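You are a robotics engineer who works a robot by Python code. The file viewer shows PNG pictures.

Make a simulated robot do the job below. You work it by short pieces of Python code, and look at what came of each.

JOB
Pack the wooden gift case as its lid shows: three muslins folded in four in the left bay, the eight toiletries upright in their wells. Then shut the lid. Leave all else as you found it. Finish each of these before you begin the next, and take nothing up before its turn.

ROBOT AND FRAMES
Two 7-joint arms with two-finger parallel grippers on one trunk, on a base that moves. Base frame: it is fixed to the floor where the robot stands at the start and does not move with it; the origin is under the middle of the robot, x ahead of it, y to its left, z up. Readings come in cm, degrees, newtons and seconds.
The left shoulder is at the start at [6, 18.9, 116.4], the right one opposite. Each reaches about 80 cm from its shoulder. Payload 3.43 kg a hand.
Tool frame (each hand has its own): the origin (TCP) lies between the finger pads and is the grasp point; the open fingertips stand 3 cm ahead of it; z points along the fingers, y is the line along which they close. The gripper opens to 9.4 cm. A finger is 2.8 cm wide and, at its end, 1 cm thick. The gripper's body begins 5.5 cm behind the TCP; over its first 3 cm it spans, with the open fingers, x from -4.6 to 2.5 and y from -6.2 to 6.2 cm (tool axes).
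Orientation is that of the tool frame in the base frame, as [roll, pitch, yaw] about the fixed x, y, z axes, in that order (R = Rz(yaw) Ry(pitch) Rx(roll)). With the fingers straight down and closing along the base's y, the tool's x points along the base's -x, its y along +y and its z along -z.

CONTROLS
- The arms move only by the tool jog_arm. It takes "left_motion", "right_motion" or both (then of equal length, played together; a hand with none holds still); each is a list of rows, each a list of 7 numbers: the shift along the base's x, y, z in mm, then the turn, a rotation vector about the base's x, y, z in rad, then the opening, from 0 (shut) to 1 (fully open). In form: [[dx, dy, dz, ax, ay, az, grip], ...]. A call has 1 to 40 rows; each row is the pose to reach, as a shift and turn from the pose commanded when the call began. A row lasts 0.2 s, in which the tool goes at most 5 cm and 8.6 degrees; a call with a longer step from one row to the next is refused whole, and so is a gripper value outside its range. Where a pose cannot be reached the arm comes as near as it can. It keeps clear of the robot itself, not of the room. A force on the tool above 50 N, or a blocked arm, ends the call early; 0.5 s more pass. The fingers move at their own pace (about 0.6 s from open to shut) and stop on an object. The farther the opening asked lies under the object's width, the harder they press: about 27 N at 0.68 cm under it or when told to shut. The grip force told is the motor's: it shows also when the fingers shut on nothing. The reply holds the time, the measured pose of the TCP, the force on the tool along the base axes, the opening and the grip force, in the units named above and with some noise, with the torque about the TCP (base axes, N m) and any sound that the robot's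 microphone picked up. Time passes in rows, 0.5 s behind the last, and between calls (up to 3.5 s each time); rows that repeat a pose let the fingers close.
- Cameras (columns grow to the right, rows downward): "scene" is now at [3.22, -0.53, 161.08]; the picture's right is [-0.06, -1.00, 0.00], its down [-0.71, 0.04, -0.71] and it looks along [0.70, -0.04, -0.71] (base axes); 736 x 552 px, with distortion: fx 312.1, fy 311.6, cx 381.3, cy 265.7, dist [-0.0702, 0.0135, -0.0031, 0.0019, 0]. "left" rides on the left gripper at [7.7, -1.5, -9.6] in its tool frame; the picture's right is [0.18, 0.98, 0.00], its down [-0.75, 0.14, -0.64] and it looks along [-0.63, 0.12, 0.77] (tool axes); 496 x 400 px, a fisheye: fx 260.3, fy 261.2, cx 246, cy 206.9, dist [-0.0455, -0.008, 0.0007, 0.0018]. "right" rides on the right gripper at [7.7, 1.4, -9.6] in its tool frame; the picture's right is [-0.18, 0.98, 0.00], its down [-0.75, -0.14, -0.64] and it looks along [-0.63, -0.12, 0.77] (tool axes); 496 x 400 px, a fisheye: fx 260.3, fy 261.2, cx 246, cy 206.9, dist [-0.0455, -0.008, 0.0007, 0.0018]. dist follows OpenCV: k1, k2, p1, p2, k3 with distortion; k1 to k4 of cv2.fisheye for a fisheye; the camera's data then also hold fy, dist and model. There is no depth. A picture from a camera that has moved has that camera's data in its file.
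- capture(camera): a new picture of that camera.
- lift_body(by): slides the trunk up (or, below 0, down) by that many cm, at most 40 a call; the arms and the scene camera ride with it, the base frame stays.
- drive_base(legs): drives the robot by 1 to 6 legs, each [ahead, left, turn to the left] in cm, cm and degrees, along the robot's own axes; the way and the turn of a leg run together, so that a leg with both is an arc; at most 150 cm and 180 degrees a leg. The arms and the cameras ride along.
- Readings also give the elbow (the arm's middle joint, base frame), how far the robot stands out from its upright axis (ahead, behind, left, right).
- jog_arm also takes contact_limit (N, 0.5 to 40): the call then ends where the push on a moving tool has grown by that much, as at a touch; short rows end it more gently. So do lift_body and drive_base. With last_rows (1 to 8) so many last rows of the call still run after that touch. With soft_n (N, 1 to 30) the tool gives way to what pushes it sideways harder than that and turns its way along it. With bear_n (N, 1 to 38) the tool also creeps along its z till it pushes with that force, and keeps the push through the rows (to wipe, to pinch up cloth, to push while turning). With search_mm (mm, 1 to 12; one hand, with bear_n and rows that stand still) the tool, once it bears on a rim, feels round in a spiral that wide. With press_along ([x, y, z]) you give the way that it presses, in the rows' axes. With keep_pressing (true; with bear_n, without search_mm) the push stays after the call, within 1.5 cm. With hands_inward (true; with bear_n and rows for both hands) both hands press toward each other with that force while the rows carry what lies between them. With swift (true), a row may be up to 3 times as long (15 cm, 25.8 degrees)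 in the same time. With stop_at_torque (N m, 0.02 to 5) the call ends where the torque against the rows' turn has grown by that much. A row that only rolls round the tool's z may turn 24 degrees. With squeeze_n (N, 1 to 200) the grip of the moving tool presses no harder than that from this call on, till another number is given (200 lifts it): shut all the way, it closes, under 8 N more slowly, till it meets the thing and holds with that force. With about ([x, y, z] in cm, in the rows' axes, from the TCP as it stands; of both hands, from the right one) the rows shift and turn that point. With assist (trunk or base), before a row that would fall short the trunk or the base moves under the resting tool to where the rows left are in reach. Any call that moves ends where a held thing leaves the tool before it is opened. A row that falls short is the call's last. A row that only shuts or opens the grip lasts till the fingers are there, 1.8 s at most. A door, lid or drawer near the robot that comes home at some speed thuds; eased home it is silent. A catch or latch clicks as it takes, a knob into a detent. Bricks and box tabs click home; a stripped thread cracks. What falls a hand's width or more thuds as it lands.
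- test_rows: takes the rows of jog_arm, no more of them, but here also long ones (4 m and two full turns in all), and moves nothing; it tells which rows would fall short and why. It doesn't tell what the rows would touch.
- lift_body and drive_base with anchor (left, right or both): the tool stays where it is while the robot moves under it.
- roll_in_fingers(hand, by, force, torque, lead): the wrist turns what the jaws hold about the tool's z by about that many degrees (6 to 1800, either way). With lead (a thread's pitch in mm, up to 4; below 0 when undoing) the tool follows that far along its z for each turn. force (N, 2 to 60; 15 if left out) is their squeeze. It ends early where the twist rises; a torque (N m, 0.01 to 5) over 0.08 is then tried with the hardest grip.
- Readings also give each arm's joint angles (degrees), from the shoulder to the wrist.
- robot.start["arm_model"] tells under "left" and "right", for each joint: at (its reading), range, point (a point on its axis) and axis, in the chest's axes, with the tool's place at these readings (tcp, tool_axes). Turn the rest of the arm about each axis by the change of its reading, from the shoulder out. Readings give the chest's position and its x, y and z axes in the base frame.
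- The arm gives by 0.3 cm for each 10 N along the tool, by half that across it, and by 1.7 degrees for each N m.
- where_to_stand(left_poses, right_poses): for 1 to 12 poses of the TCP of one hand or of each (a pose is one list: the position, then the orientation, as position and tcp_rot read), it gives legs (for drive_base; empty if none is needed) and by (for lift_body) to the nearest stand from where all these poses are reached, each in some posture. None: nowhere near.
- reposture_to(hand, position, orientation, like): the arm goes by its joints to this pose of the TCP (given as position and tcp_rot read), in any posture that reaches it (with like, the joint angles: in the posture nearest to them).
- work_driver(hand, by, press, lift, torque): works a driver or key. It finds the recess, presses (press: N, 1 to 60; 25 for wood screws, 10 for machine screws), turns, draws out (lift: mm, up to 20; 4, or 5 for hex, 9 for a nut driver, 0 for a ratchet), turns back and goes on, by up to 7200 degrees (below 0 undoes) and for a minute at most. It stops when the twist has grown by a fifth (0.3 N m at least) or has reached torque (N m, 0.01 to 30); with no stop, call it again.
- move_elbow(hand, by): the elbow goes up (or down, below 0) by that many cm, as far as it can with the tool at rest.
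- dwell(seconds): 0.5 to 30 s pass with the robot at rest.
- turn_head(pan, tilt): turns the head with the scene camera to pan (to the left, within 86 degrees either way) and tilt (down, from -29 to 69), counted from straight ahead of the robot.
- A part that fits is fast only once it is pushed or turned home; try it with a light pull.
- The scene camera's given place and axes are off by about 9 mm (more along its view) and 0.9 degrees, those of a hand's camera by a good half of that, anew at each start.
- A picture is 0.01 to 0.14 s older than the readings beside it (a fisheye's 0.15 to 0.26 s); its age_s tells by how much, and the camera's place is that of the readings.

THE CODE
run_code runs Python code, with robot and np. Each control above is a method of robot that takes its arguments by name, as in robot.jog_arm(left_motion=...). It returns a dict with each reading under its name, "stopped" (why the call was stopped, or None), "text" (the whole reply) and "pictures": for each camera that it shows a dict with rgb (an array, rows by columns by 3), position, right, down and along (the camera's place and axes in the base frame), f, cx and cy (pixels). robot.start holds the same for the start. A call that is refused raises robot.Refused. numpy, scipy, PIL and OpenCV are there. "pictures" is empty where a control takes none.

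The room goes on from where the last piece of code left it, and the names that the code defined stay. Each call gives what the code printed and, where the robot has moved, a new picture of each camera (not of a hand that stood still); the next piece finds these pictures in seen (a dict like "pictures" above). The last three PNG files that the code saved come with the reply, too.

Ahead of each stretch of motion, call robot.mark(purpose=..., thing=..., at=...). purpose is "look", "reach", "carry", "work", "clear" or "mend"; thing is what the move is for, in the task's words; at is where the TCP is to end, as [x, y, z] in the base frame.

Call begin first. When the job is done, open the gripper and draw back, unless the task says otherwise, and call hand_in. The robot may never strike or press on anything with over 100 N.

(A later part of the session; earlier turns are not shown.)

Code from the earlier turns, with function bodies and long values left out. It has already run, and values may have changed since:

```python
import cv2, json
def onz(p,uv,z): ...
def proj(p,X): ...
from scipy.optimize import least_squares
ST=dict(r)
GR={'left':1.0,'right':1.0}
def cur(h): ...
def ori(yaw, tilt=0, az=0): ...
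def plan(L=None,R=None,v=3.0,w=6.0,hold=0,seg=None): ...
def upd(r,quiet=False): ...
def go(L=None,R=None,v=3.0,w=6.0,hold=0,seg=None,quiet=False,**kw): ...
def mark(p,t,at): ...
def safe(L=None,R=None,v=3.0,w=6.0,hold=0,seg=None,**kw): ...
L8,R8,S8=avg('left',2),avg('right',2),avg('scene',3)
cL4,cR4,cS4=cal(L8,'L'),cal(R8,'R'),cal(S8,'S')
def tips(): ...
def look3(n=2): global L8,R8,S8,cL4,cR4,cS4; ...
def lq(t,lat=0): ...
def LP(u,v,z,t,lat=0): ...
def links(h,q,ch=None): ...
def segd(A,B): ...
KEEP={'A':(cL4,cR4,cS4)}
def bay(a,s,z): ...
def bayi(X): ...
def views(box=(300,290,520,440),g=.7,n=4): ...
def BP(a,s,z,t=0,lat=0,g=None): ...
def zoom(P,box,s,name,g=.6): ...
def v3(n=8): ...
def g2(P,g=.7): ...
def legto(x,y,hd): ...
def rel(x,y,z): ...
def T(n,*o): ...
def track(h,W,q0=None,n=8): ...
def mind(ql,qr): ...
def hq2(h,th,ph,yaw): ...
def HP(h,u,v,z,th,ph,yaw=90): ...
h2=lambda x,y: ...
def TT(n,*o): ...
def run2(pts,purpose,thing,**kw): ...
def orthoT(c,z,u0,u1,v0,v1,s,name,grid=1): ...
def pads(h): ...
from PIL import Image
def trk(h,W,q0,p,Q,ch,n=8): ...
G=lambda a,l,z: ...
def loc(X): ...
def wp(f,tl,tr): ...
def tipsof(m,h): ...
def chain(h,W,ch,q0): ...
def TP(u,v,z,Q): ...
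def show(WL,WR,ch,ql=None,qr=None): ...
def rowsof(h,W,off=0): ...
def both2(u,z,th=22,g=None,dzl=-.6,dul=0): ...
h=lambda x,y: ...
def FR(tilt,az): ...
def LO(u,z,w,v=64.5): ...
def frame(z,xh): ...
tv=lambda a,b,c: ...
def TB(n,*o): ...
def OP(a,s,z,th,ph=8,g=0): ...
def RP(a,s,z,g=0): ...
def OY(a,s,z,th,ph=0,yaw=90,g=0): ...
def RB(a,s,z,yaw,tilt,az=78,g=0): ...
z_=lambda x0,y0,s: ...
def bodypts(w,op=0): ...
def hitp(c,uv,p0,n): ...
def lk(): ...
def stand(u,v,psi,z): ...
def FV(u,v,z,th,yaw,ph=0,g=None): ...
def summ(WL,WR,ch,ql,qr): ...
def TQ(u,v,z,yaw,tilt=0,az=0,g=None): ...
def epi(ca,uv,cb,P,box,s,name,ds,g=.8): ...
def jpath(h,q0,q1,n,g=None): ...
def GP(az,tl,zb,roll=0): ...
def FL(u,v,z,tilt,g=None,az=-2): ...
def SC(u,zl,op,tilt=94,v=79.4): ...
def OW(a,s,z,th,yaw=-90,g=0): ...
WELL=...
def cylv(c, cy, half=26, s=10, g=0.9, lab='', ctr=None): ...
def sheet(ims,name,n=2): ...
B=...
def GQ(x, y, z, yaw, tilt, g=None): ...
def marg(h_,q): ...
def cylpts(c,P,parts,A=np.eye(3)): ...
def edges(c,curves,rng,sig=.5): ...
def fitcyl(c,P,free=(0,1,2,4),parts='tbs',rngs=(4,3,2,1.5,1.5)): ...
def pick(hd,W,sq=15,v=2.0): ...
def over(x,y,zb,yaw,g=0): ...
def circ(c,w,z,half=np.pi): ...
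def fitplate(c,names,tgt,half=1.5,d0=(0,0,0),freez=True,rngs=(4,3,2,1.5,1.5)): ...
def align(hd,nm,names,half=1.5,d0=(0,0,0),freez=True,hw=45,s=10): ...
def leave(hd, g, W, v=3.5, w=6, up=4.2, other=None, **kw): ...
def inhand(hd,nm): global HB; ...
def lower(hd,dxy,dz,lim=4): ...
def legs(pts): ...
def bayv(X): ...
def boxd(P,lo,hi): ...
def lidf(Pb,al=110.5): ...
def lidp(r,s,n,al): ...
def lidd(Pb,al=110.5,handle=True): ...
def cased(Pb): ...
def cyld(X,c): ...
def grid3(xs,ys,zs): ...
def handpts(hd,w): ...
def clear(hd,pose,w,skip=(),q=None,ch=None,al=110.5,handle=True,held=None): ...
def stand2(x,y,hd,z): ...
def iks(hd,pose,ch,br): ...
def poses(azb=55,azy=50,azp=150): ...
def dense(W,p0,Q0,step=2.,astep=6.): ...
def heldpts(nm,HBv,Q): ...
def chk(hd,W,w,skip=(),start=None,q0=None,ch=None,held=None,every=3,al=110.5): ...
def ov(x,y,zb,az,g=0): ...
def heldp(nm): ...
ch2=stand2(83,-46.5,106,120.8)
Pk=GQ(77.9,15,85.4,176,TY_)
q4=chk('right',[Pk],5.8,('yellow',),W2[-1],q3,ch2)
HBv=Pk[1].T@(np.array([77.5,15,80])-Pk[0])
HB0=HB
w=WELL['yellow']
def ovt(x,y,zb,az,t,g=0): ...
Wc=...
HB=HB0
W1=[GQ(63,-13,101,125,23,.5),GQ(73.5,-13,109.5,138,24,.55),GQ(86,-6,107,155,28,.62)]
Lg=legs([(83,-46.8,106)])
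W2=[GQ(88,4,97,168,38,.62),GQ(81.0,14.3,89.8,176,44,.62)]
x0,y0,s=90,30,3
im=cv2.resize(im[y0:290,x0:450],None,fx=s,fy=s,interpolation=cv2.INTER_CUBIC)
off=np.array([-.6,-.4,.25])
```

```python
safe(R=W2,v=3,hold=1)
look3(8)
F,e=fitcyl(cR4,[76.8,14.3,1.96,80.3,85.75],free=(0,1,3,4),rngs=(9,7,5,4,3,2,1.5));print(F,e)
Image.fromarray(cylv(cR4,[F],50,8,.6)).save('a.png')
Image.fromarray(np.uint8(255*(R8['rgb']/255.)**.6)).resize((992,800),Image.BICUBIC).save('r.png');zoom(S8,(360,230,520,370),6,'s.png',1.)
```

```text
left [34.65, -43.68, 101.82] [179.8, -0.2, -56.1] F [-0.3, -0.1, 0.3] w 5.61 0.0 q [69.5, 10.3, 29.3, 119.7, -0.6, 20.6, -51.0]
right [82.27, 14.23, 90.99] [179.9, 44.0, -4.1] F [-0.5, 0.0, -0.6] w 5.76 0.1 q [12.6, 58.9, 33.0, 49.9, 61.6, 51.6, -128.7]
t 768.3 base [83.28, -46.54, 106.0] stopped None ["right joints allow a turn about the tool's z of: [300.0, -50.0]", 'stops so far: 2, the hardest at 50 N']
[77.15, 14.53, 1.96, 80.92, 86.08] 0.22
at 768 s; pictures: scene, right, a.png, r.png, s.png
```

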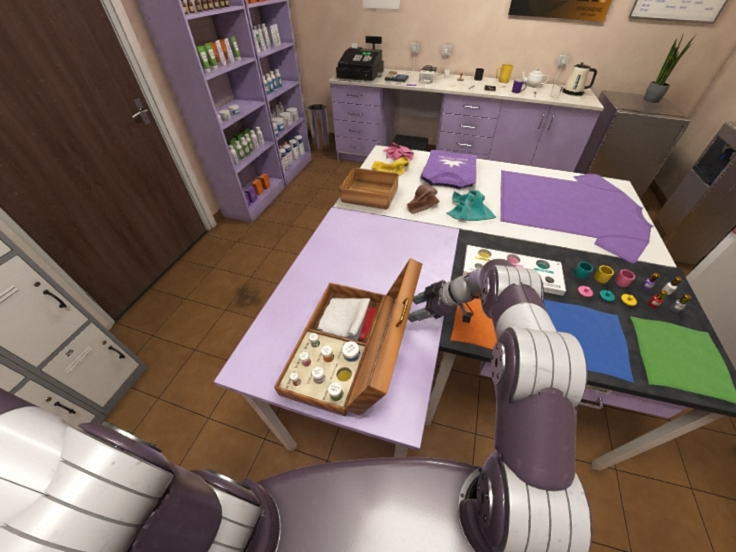

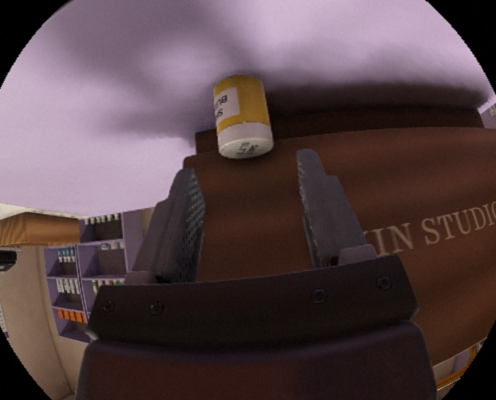

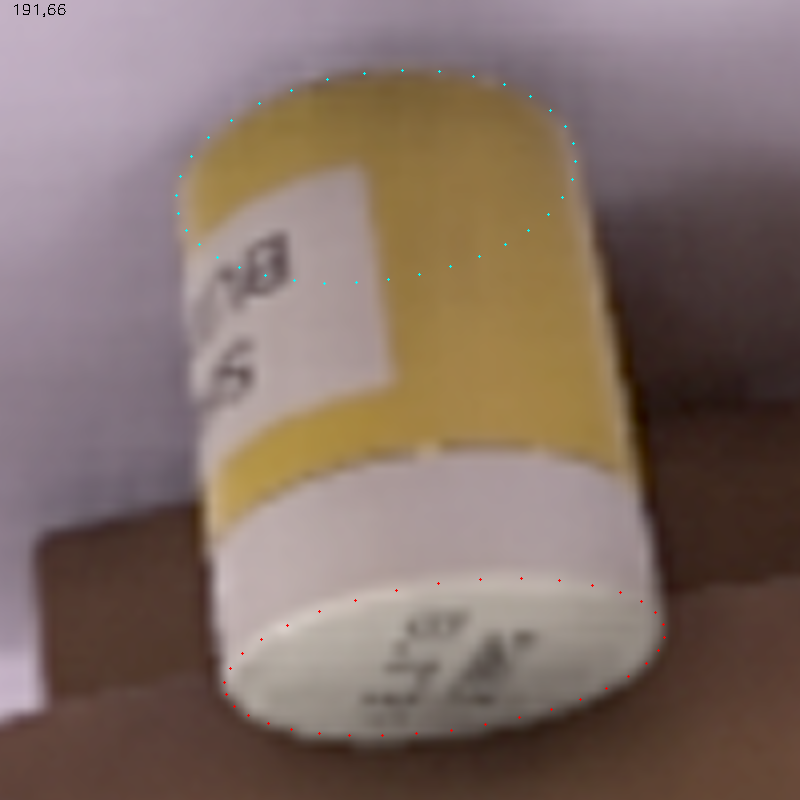

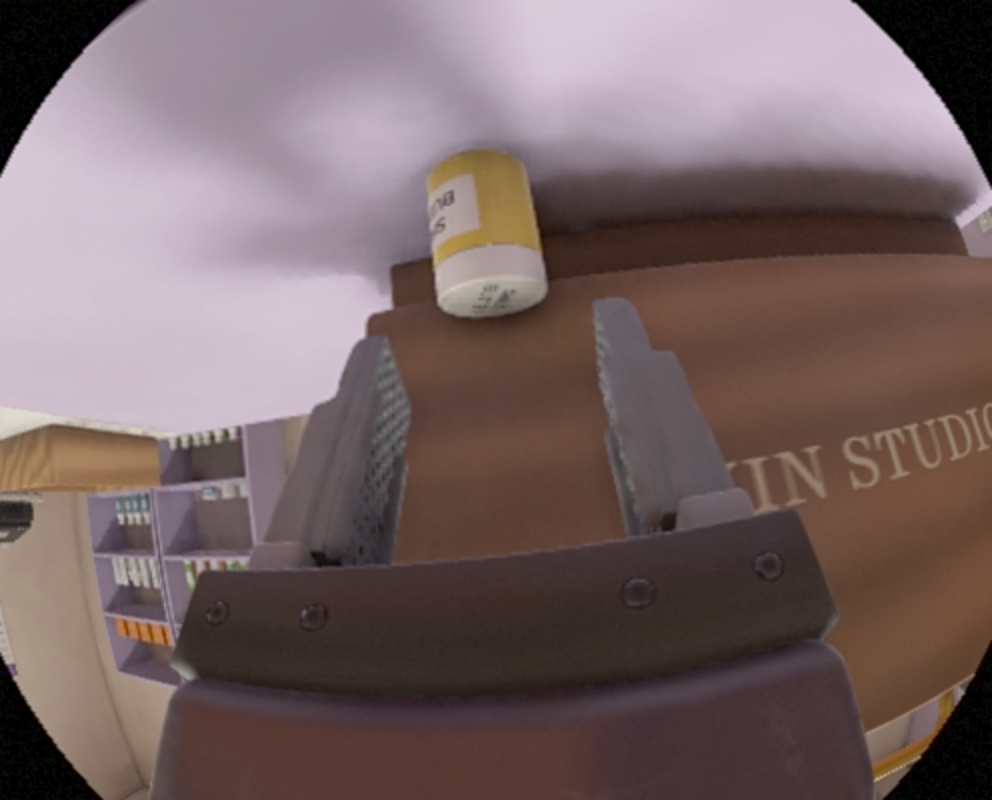

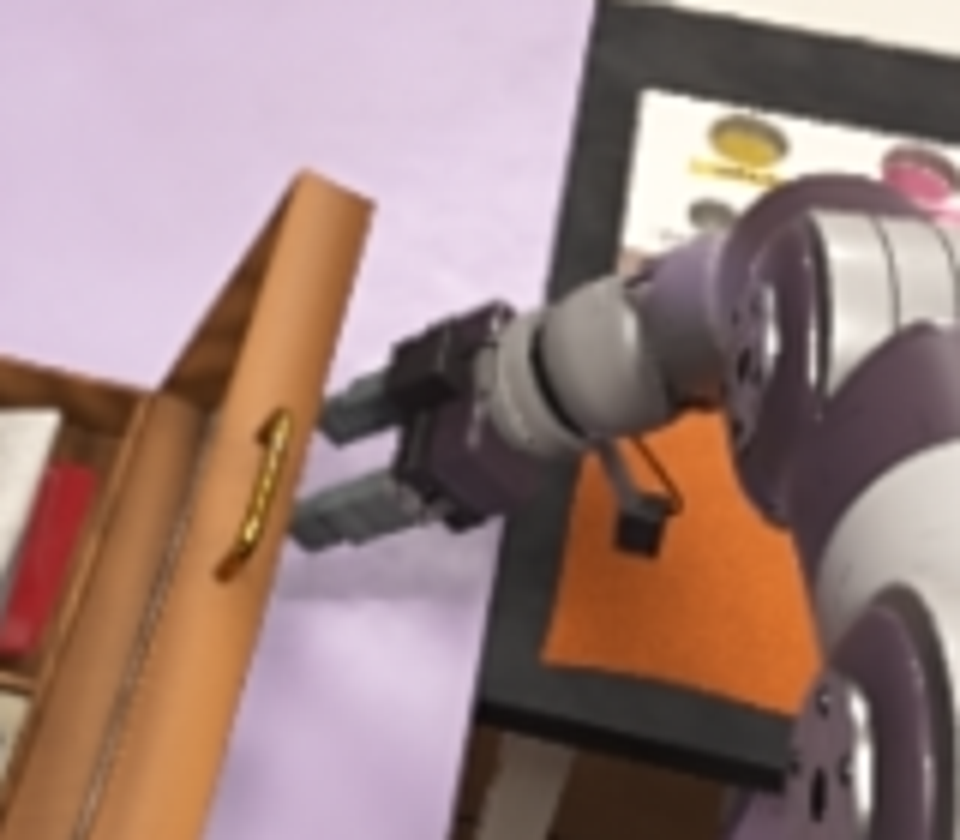

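```python
print(np.round(cR4['position'],2))
for z in (80,80.3,80.6,80.9):
    a=np.ravel(onz(cR4,h(391,265),z));b=np.ravel(onz(cR4,h(953,217),z));print(z,a.round(1),b.round(1),np.linalg.norm(a-b).round(1),'model',bay(9.4,-.9,0).round(1),bay(9.4,37.7,0).round(1))
for z0 in (80.3,80.6,80.9): 
    k=(cR4['position'][2]-z0)/(cR4['position'][2]-80.92);o=np.array(cR4['position']);P=o+(np.array([77.15,14.53,86.08])-o)*k
    print(z0,P.round(2),1.96*k,P[2]-z0)
print(fitcyl(cR4,[77,14.5,1.98,80.7,86],free=(0,1,3,4),parts='tb',rngs=(2,1.5)),fitcyl(cR4,[77,14.5,1.98,80.7,86],free=(0,1,4),parts='t',rngs=(2,1.5)))
c2=KEEP['Y2'][0];print(fitcyl(c2,[76.75,14.57,1.98,80.3,85.77],free=(0,1,3,4),rngs=(2,1.5)))
zoom(R8,(170,110,250,190),10,'a.png',.45);zoom(R8,(436,70,496,150),10,'b.png',.45)
```

```text
[94.42 11.77 92.23]
80 [69.  21.3 80. ] [ 67.2 -18.2  80. ] 39.6 model [71.3 21.4 80. ] [ 68.5 -17.1  80. ]
80.3 [69.7 21.1 80.3] [ 67.9 -17.5  80.3] 38.6 model [71.3 21.4 80. ] [ 68.5 -17.1  80. ]
80.6 [70.3 20.8 80.6] [ 68.6 -16.8  80.6] 37.6 model [71.3 21.4 80. ] [ 68.5 -17.1  80. ]
80.9 [70.9 20.6 80.9] [ 69.2 -16.   80.9] 36.7 model [71.3 21.4 80. ] [ 68.5 -17.1  80. ]
80.3 [76.2  14.68 85.74] 2.067463617772366 5.442914422298671
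80.6 [76.66 14.61 85.91] 2.0154650930438027 5.306020346992867
80.9 [77.12 14.53 86.07] 1.963466568315237 5.169126271687048
([77.09, 14.53, 1.98, 80.89, 86.04], 0.36) ([77.26, 14.51, 1.98, 80.7, 86.1], 0.38)
([76.56, 14.79, 1.98, 80.14, 85.7], 0.22)
at 768 s; pictures: a.png, b.png
```

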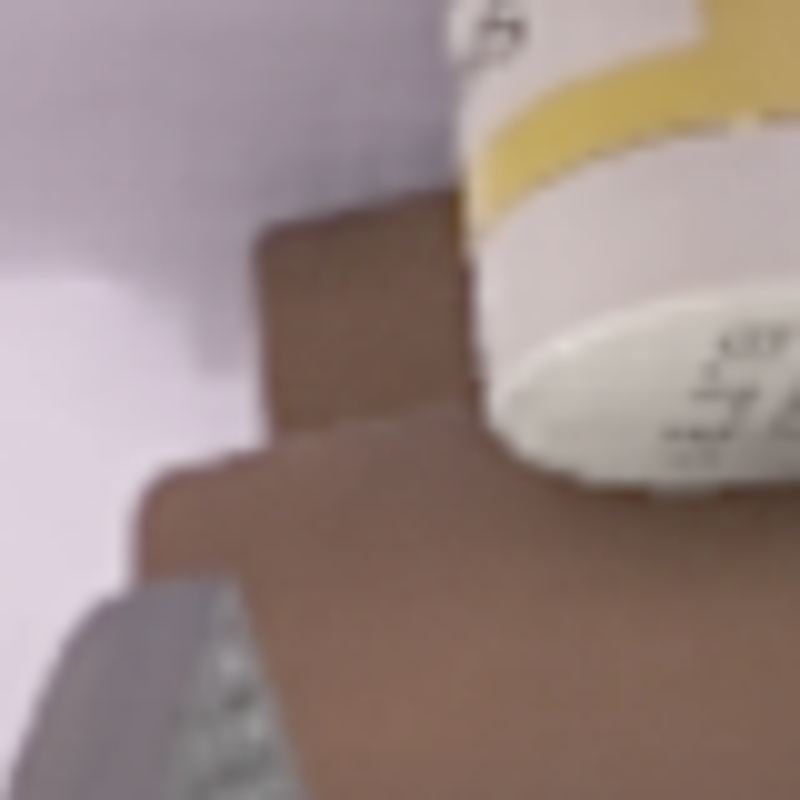

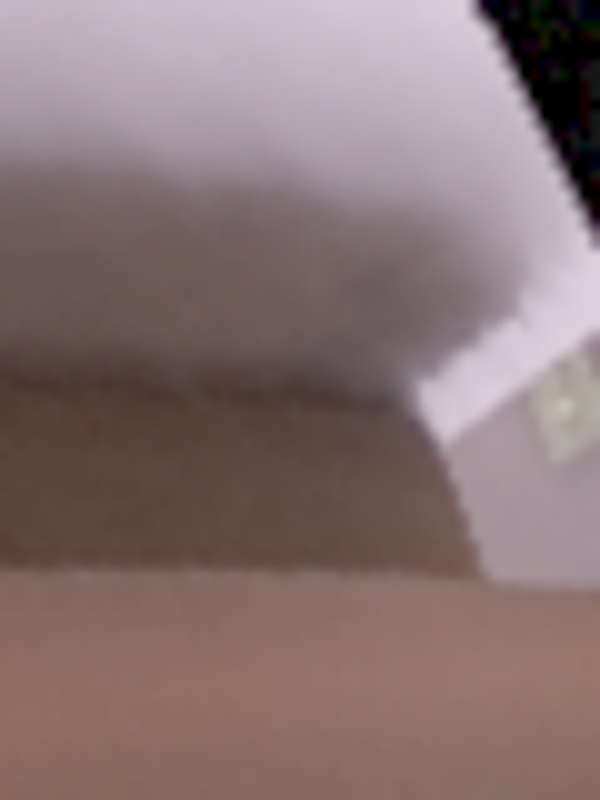

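```python
Pk=GQ(77.05,14.6,85.85,176,44,.62)
mark('reach','shea butter',Pk[0])
safe(R=[Pk],v=1.2,contact_limit=3)
look3(8)
F,e=fitcyl(cR4,[76.6,14.6,2.0,80.5,85.85],free=(0,1,3,4),rngs=(7,5,4,3,2,1.5));print(F,e,np.round(cR4['position'],2))
Image.fromarray(cylv(cR4,[F],70,6,.6)).save('a.png')
Image.fromarray(np.uint8(255*(R8['rgb']/255.)**.6)).resize((992,800),Image.BICUBIC).save('r.png')
```

```text
left [34.63, -43.66, 101.81] [179.8, -0.2, -56.1] F [0.1, -0.1, -0.1] w 5.61 0.0 q [69.5, 10.3, 29.3, 119.7, -0.6, 20.6, -51.0]
right [78.3, 14.55, 87.16] [180.0, 44.0, -4.1] F [-0.5, -0.2, -0.9] w 5.76 0.0 q [8.0, 68.0, 30.2, 43.3, 63.9, 49.2, -126.6]
t 771.1 base [83.28, -46.54, 106.0] stopped None ["right joints allow a turn about the tool's z of: [300.0, -50.0]", 'stops so far: 2, the hardest at 50 N']
[76.66, 14.66, 2.0, 80.48, 85.92] 0.32 [90.42 12.1  88.4 ]
at 771 s; pictures: scene, right, a.png, r.png
```

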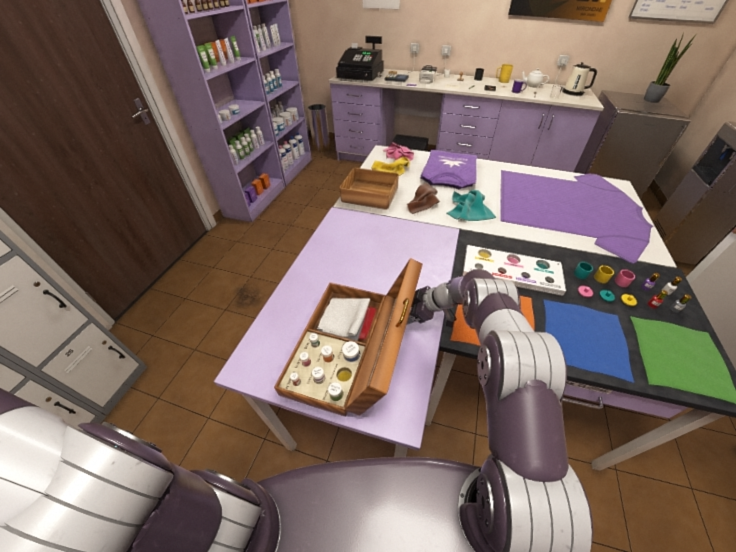

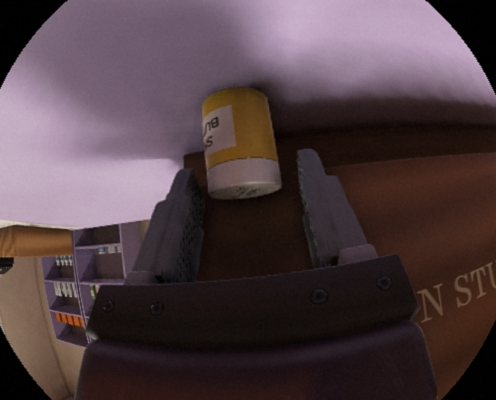

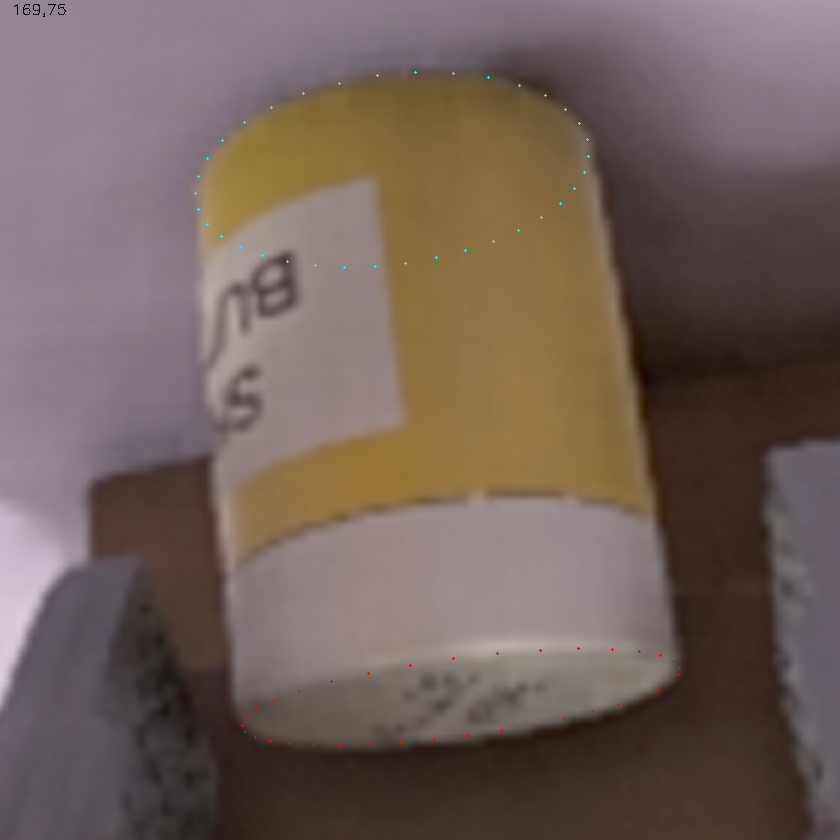

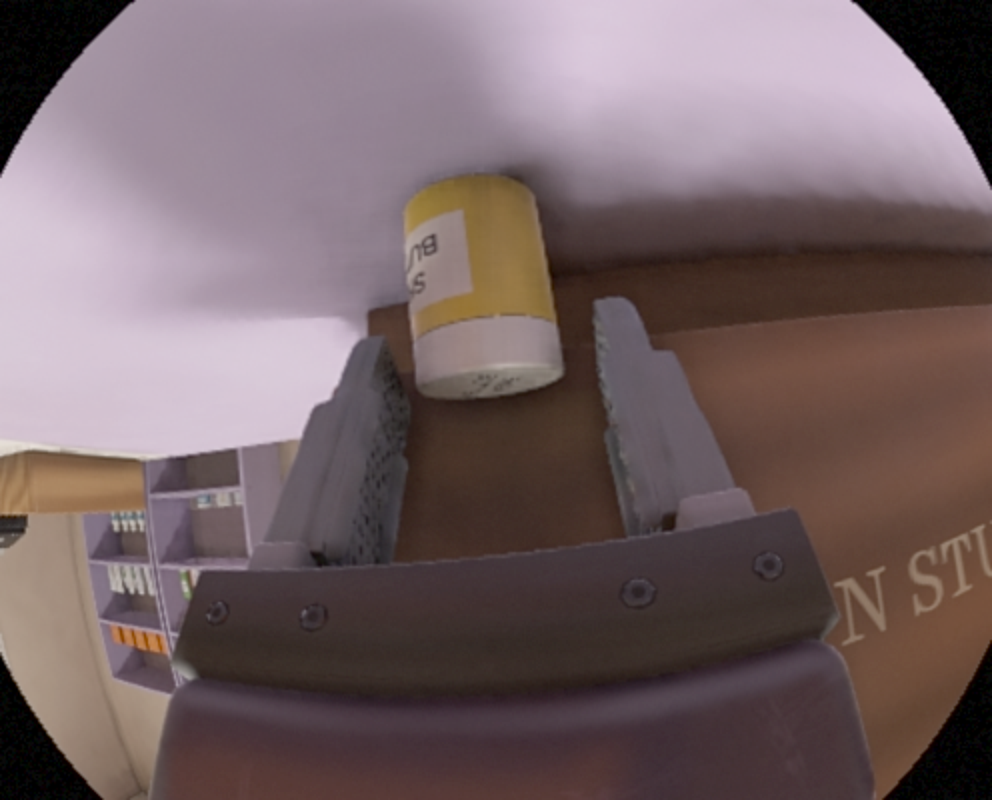

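```python
r=upd(robot.jog_arm(right_motion=[[0,0,0,0,0,0,0]],squeeze_n=20));GR['right']=0
look3(8);wd=ST['right_gripper_width'];rr=(wd+.06)/2
F,e=fitcyl(cR4,[76.66,14.66,rr,80.48,85.92],free=(0,1,3,4),parts='tbs',rngs=(4,3,2,1.5));print(F,e)
Image.fromarray(cylv(cR4,[F],70,6,.6)).save('a.png')
p,Q=cur('right');HB=Q.T@(np.array([F[0],F[1],F[3]])-p);print(HB);TILT=44;B['yellow']=F;w=WELL['yellow']
Wc=[ov(79.5,14.5,81.6,176),ovt(86,10,91,170,38),ovt(87,-2,104,152,26),ovt(82,-8,108.5,135,22),ovt(73.5,-9,108,112,22),ovt(65.3,-9,99,86,32),ovt(64.8,-8.4,91,69,43),ov(w[0]-.2,w[1]-.4,86.3,67)]
q=chk('right',Wc,4.,('yellow',),held=heldp('yellow'),every=3)
m=plan(R=Wc,v=[1.8]+[3]*7,w=5.5,hold=2);print(len(m['right_motion']),robot.test_rows(**m)['text'])
print(clear('right',ov(w[0],w[1],82.1,67),4.8,('yellow',)))
```

```text
left [34.63, -43.66, 101.81] [179.8, -0.2, -56.1] F [0.1, -0.1, -0.1] w 5.61 0.0 q [69.5, 10.3, 29.3, 119.7, -0.6, 20.6, -50.9]
right [78.3, 14.5, 87.18] [-179.7, 43.9, -3.8] F [-0.1, -0.5, -0.3] w 3.9 16.2 q [8.0, 67.6, 30.7, 43.5, 64.2, 48.9, -127.1]
t 772.4 base [83.28, -46.54, 106.0] stopped None ["right joints allow a turn about the tool's z of: [300.0, -50.0]", 'stops so far: 2, the hardest at 50 N']
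[76.93, 14.43, 1.98, 80.64, 86.0] 0.3
[3.55320599 0.1902593  5.65614079]
0 [78. 14. 87.] [   8   68   30   43   64   49 -127] 0.0 (-0.4, 'fing', 'lid') cam 55.0 wr 55.0
3 [83. 14. 90.] [  13   58   34   51   61   49 -128] 0.0 (3.2, 'fing', 'lid') cam 53.0 wr 53.0
6 [87. 11. 96.] [  16   39   41   66   60   46 -128] 0.0 (4.3, 'body', 'lid') cam 48.0 wr 48.0
9 [ 87.   7. 102.] [  14   21   43   81   59   39 -121] 0.0 (2.7, 'fing', 'lid') cam 44.0 wr 44.0
12 [ 87.   2. 107.] [  10    6   41   98   54   33 -107] 0.0 (3.0, 'fing', 'lid') cam 38.0 wr 39.0
15 [ 86.  -3. 112.] [  5  -4  33 113  43  28 -84] 0.0 (4.1, 'fing', 'lid') cam 33.0 wr 35.0
18 [ 82.  -7. 115.] [-12  -7  21 123  17  24 -33] 0.0 (4.5, 'held', 'lid') cam 28.0 wr 31.0
21 [ 77.  -8. 115.] [-25  -4  21 119  -8  23  15] 0.0 (3.3, 'held', 'lid') cam 28.0 wr 32.0
24 [ 72.  -8. 114.] [-35   0  25 109 -26  28  53] 0.0 (3.9, 'held', 'lid') cam 28.0 wr 32.0
27 [ 68.  -9. 110.] [-45   7  34  98 -45  33  91] 0.0 (6.3, 'fing', 'lid') cam 29.0 wr 31.0
30 [ 65.  -9. 105.] [-51  16  41  86 -55  40 118] 0.0 (6.1, 'body', 'lid') cam 29.0 wr 30.0
33 [ 65. -10.  99.] [-55  29  44  75 -59  50 136] 0.0 (5.2, 'held', 'purple') cam 30.0 wr 29.0
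36 [65. -9. 93.] [-56  42  45  66 -61  52 145] 0.0 (1.3, 'held', 'case') cam 30.0 wr 29.0
worst (-0.4, 'fing', 'lid', 0)
33 every row is in reach
[(-0.0, 'fing', 'case'), (0.4, 'fing', 'purple'), (0.5, 'fing', 'lid')]
at 772 s; pictures: scene, right, a.png
```

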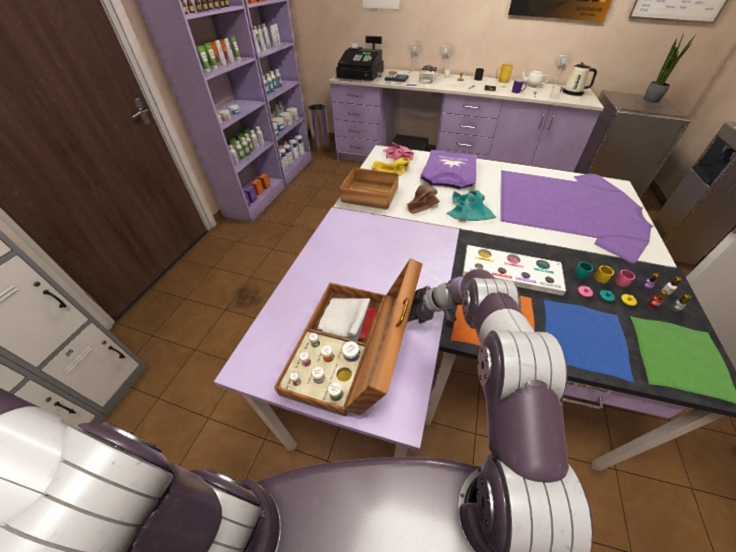

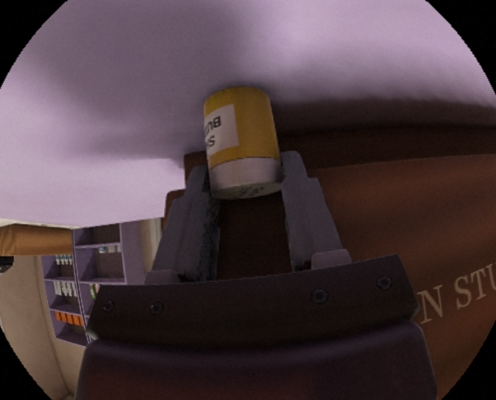

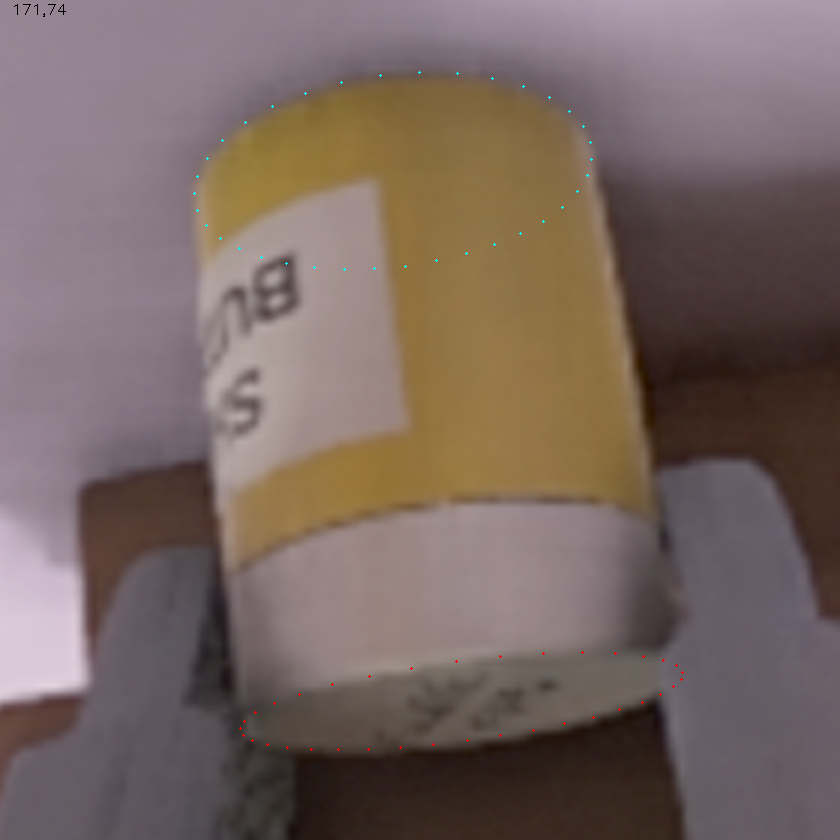

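```python
mark('carry','shea butter',ov(w[0],w[1],82.3,67)[0])
go(R=Wc,v=[1.8]+[3]*7,w=5.5,hold=2)
look3(8)
Image.fromarray(np.uint8(255*(R8['rgb']/255.)**.7)).resize((992,800),Image.BICUBIC).save('r.png')
p,Q=cur('right');X=p+Q@HB;print(X)
F,e=fitcyl(cR4,[X[0],X[1],1.98,X[2],X[2]+5.4],free=(0,1),parts='bl',rngs=(4,3,2,1.5));print(F,e)
print(fitcyl(cR4,F,free=(0,1,3,4),parts='tbs',rngs=(3,2,1.5)))
d,e2,w1,w2,z=fitplate(cR4,[],'yellow',1.5,(-.2,-.4,.3),False,rngs=(6,5,4,3,2,1.5));print(d,e2,w1,w2,z)
print(fitplate(cR4,[],'yellow',1.5,d,True,rngs=(2,1.5)))
Image.fromarray(cylv(cR4,[F,[*w1,2.1,z,z]],85,6,.7,ctr=(236,120))).save('a.png');zoom(S8,(265,300,395,420),7,'s.png',1.)
```

```text
left [34.6, -43.71, 101.8] [179.8, -0.2, -56.1] F [-0.1, -0.4, -0.1] w 5.61 0.0 q [69.3, 10.2, 31.1, 118.8, -0.8, 19.8, -50.7]
right [64.91, -9.41, 92.83] [-180.0, 44.1, -112.8] F [0.1, 0.0, -1.4] w 3.9 16.0 q [-56.0, 43.1, 43.9, 66.8, -62.0, 51.7, 146.0]
t 779.1 base [83.28, -46.54, 106.0] stopped None ["right joints allow a turn about the tool's z of: [30.0, -320.0]", 'stops so far: 2, the hardest at 50 N']
[65.27113395 -8.05992428 86.29545504]
[65.29, -8.26, 1.98, 86.3, 91.7] 0.3
([65.33, -8.2, 1.98, 86.24, 91.62], 0.39)
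[-0.08 -0.34  0.3 ] 0.18 [65.47 -8.04] [65.47 -8.04] 84.6
(array([ 0.01, -0.16,  0.13]), np.float64(0.11), array([65.56, -7.86]), array([65.56, -7.86]), np.float64(84.43))
at 779 s; pictures: scene, right, r.png, a.png, s.png
```

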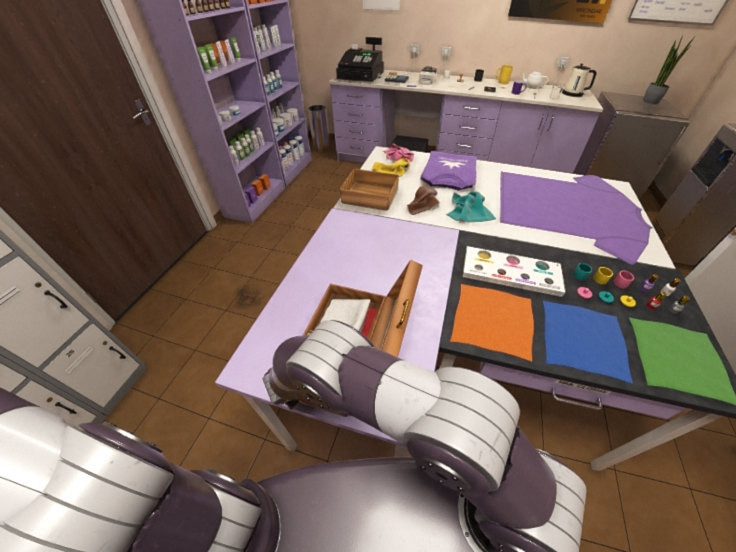

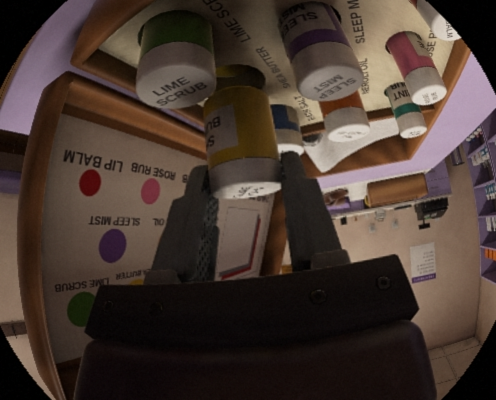

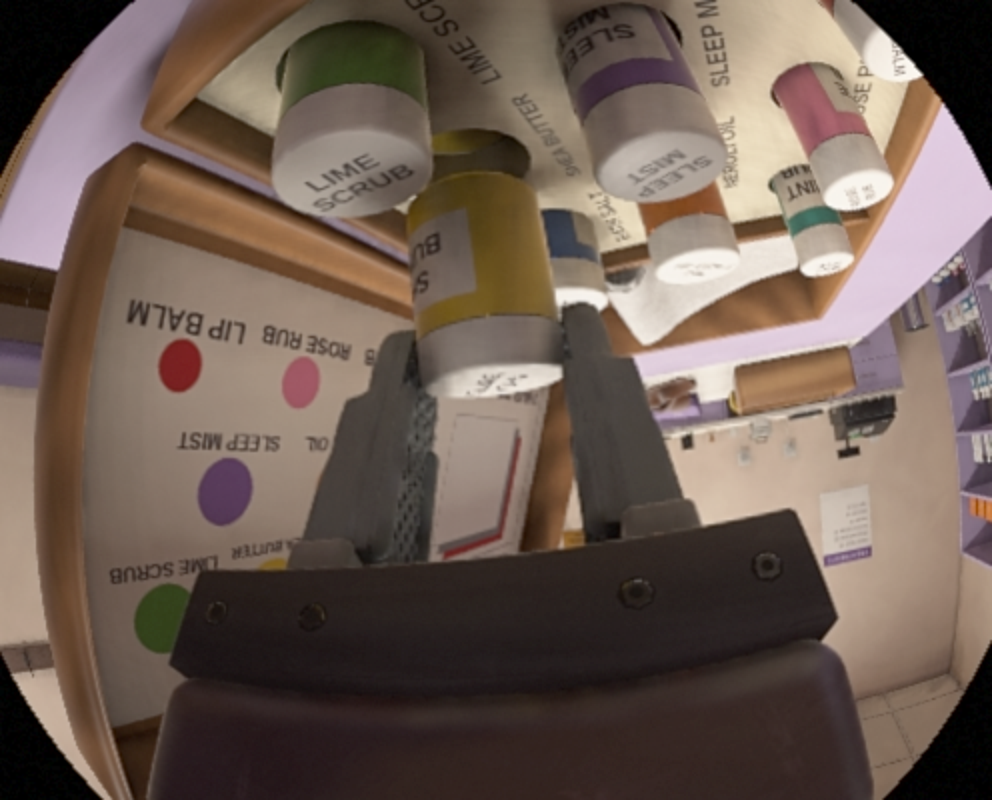

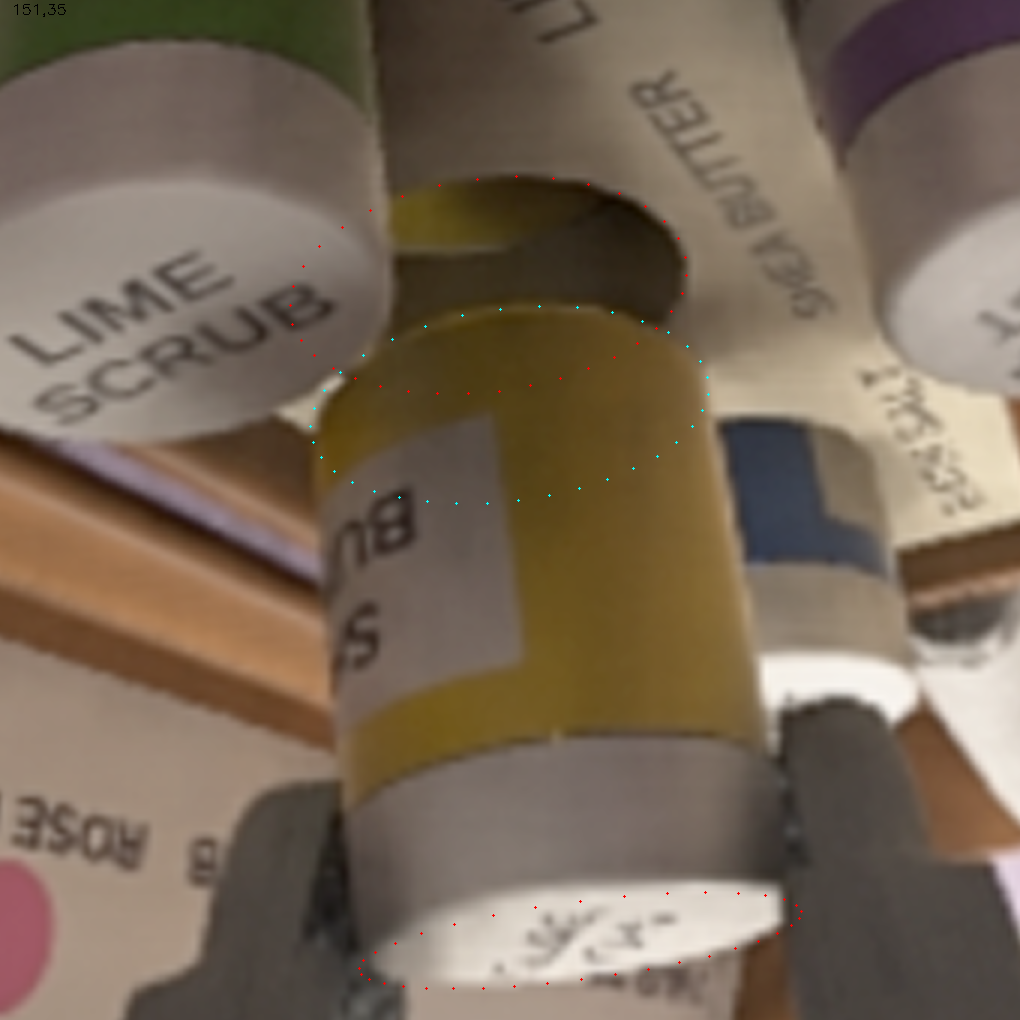

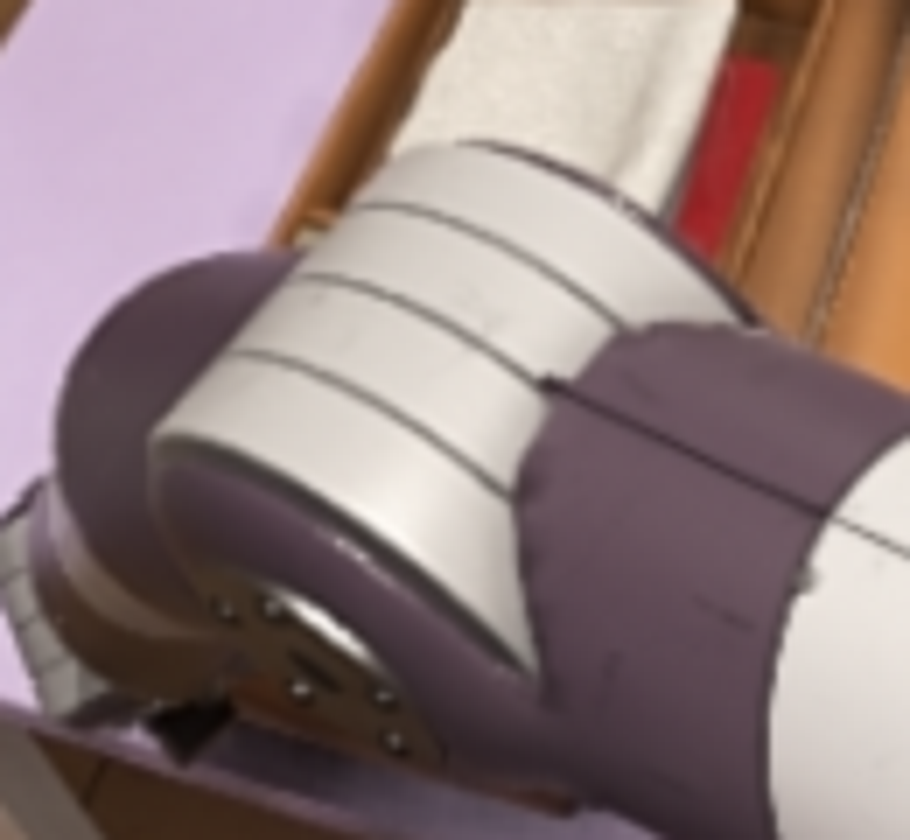

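```python
def arcs(c,spec,d):
    out=[]
    for n,(a0,a1) in spec.items():
        x,y,D=WELL[n];x+=d[0];y+=d[1];o=np.array(c['position']);az=np.arctan2(o[1]-y,o[0]-x);a=az+np.linspace(a0,a1,int(9*(a1-a0))+2)
        out.append(np.c_[x+D/2*np.cos(a),y+D/2*np.sin(a),np.full(len(a),84.3+d[2])])
    return out
spec=dict(yellow=(-1.9,.35),lime=(-.8,1.5),rose=(-.8,1.4),mint=(0,1.4),purple=(-1.5,-.5),blue=(-1.,-.1))
d=np.array([-.05,-.3,.25]);cR4.pop('_g',None)
for rng in (4,3,2,1.5,1.5):
    t,n,w_=edges(cR4,arcs(cR4,spec,d),rng)
    s=least_squares(lambda v:((proj(cR4,np.vstack(arcs(cR4,spec,v)))-t)*n).sum(1)*w_,d,loss='soft_l1',f_scale=.3);d=s.x
print(d.round(2),np.median(abs(s.fun)),np.add(WELL['yellow'][:2],d[:2]).round(2))
im=cv2.resize(np.uint8(255*(R8['rgb']/255.)**.6)[0:130,120:440],None,fx=4,fy=4,interpolation=cv2.INTER_CUBIC)
for u in proj(cR4,np.vstack(arcs(cR4,spec,d))): cv2.circle(im,(int((u[0]-120+.5)*4),int((u[1]+.5)*4)),1,(255,0,0),-1)
Image.fromarray(im).save('a.png')
for zb in (86.3,86.17,86.05): print(fitcyl(cR4,[65.3,-8.2,1.98,zb,zb+5.4],free=(0,1),parts='b',rngs=(3,2,1.5)))
zoom(L8,(0,100,120,280),6,'l.png',.7)
```

```text
[-0.06 -0.33  0.27] 0.24923176219084928 [65.49 -8.03]
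([65.25, -8.23, 1.98, 86.3, 91.7], 0.41)
([65.35, -8.08, 1.98, 86.17, 91.57], 0.35)
([65.44, -7.93, 1.98, 86.05, 91.45], 0.27)
at 779 s; pictures: a.png, l.png
```

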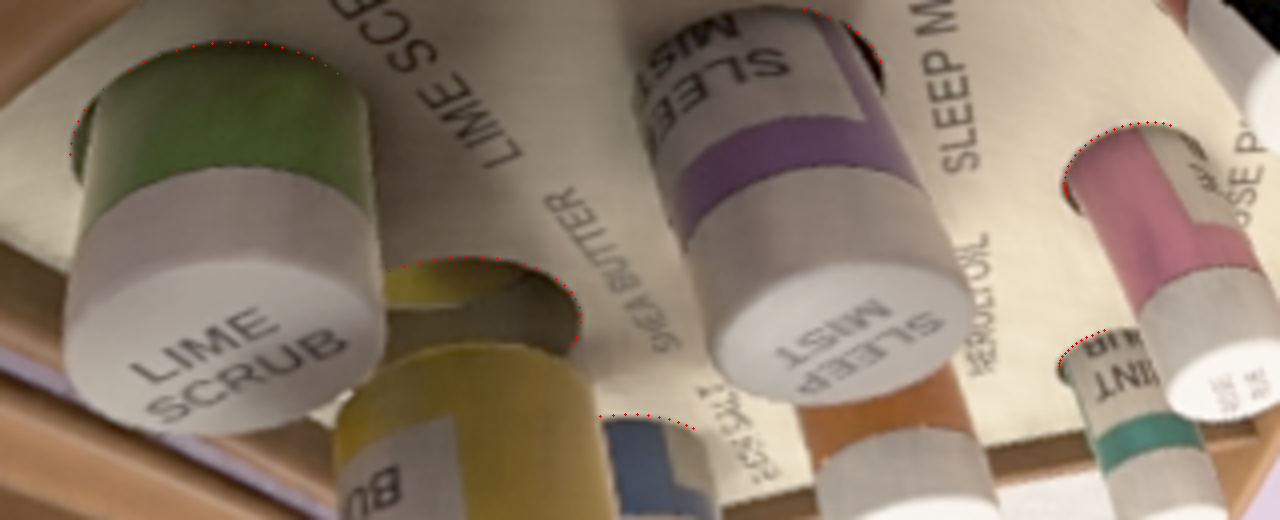

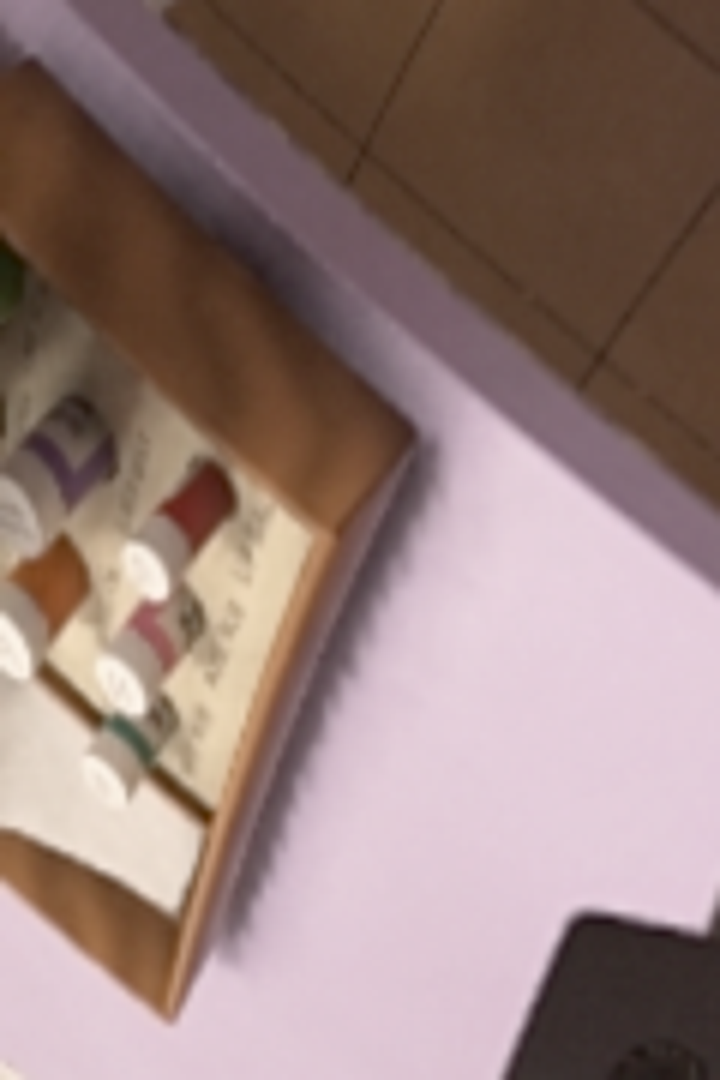

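```python
mark('carry','shea butter',ov(65.38,-8.03,82.45,67)[0])
lower('right',(.11,.03),4.05,lim=3.5)
look3(4);Image.fromarray(np.uint8(255*(R8['rgb']/255.)**.7)).resize((992,800),Image.BICUBIC).save('r.png')
```

```text
left [34.57, -43.67, 101.76] [179.8, -0.2, -56.1] F [0.0, -0.4, 0.2] w 5.61 0.1 q [69.3, 10.2, 31.1, 118.7, -0.8, 19.8, -50.7]
right [65.12, -9.38, 89.1] [-179.9, 44.2, -112.7] F [0.1, 0.9, -1.2] w 3.9 16.6 q [-55.9, 49.3, 44.6, 62.3, -63.9, 50.7, 148.8]
t 781.7 base [83.28, -46.54, 106.0] stopped stopped in row 9 (right hand): the force on the tool changed by as much as was asked; the commanded pose now lies on the row's line, as far along as the tool got ["right joints allow a turn about the tool's z of: [30.0, -330.0]", 'stops so far: 2, the hardest at 50 N', "stopped in row 9 (right hand): the force on the tool changed by as much as was asked; the commanded pose now lies on the row's line, as far along as the tool got"]
foot at [65.49 -8.02 82.57]
at 782 s; pictures: scene, right, r.png
```

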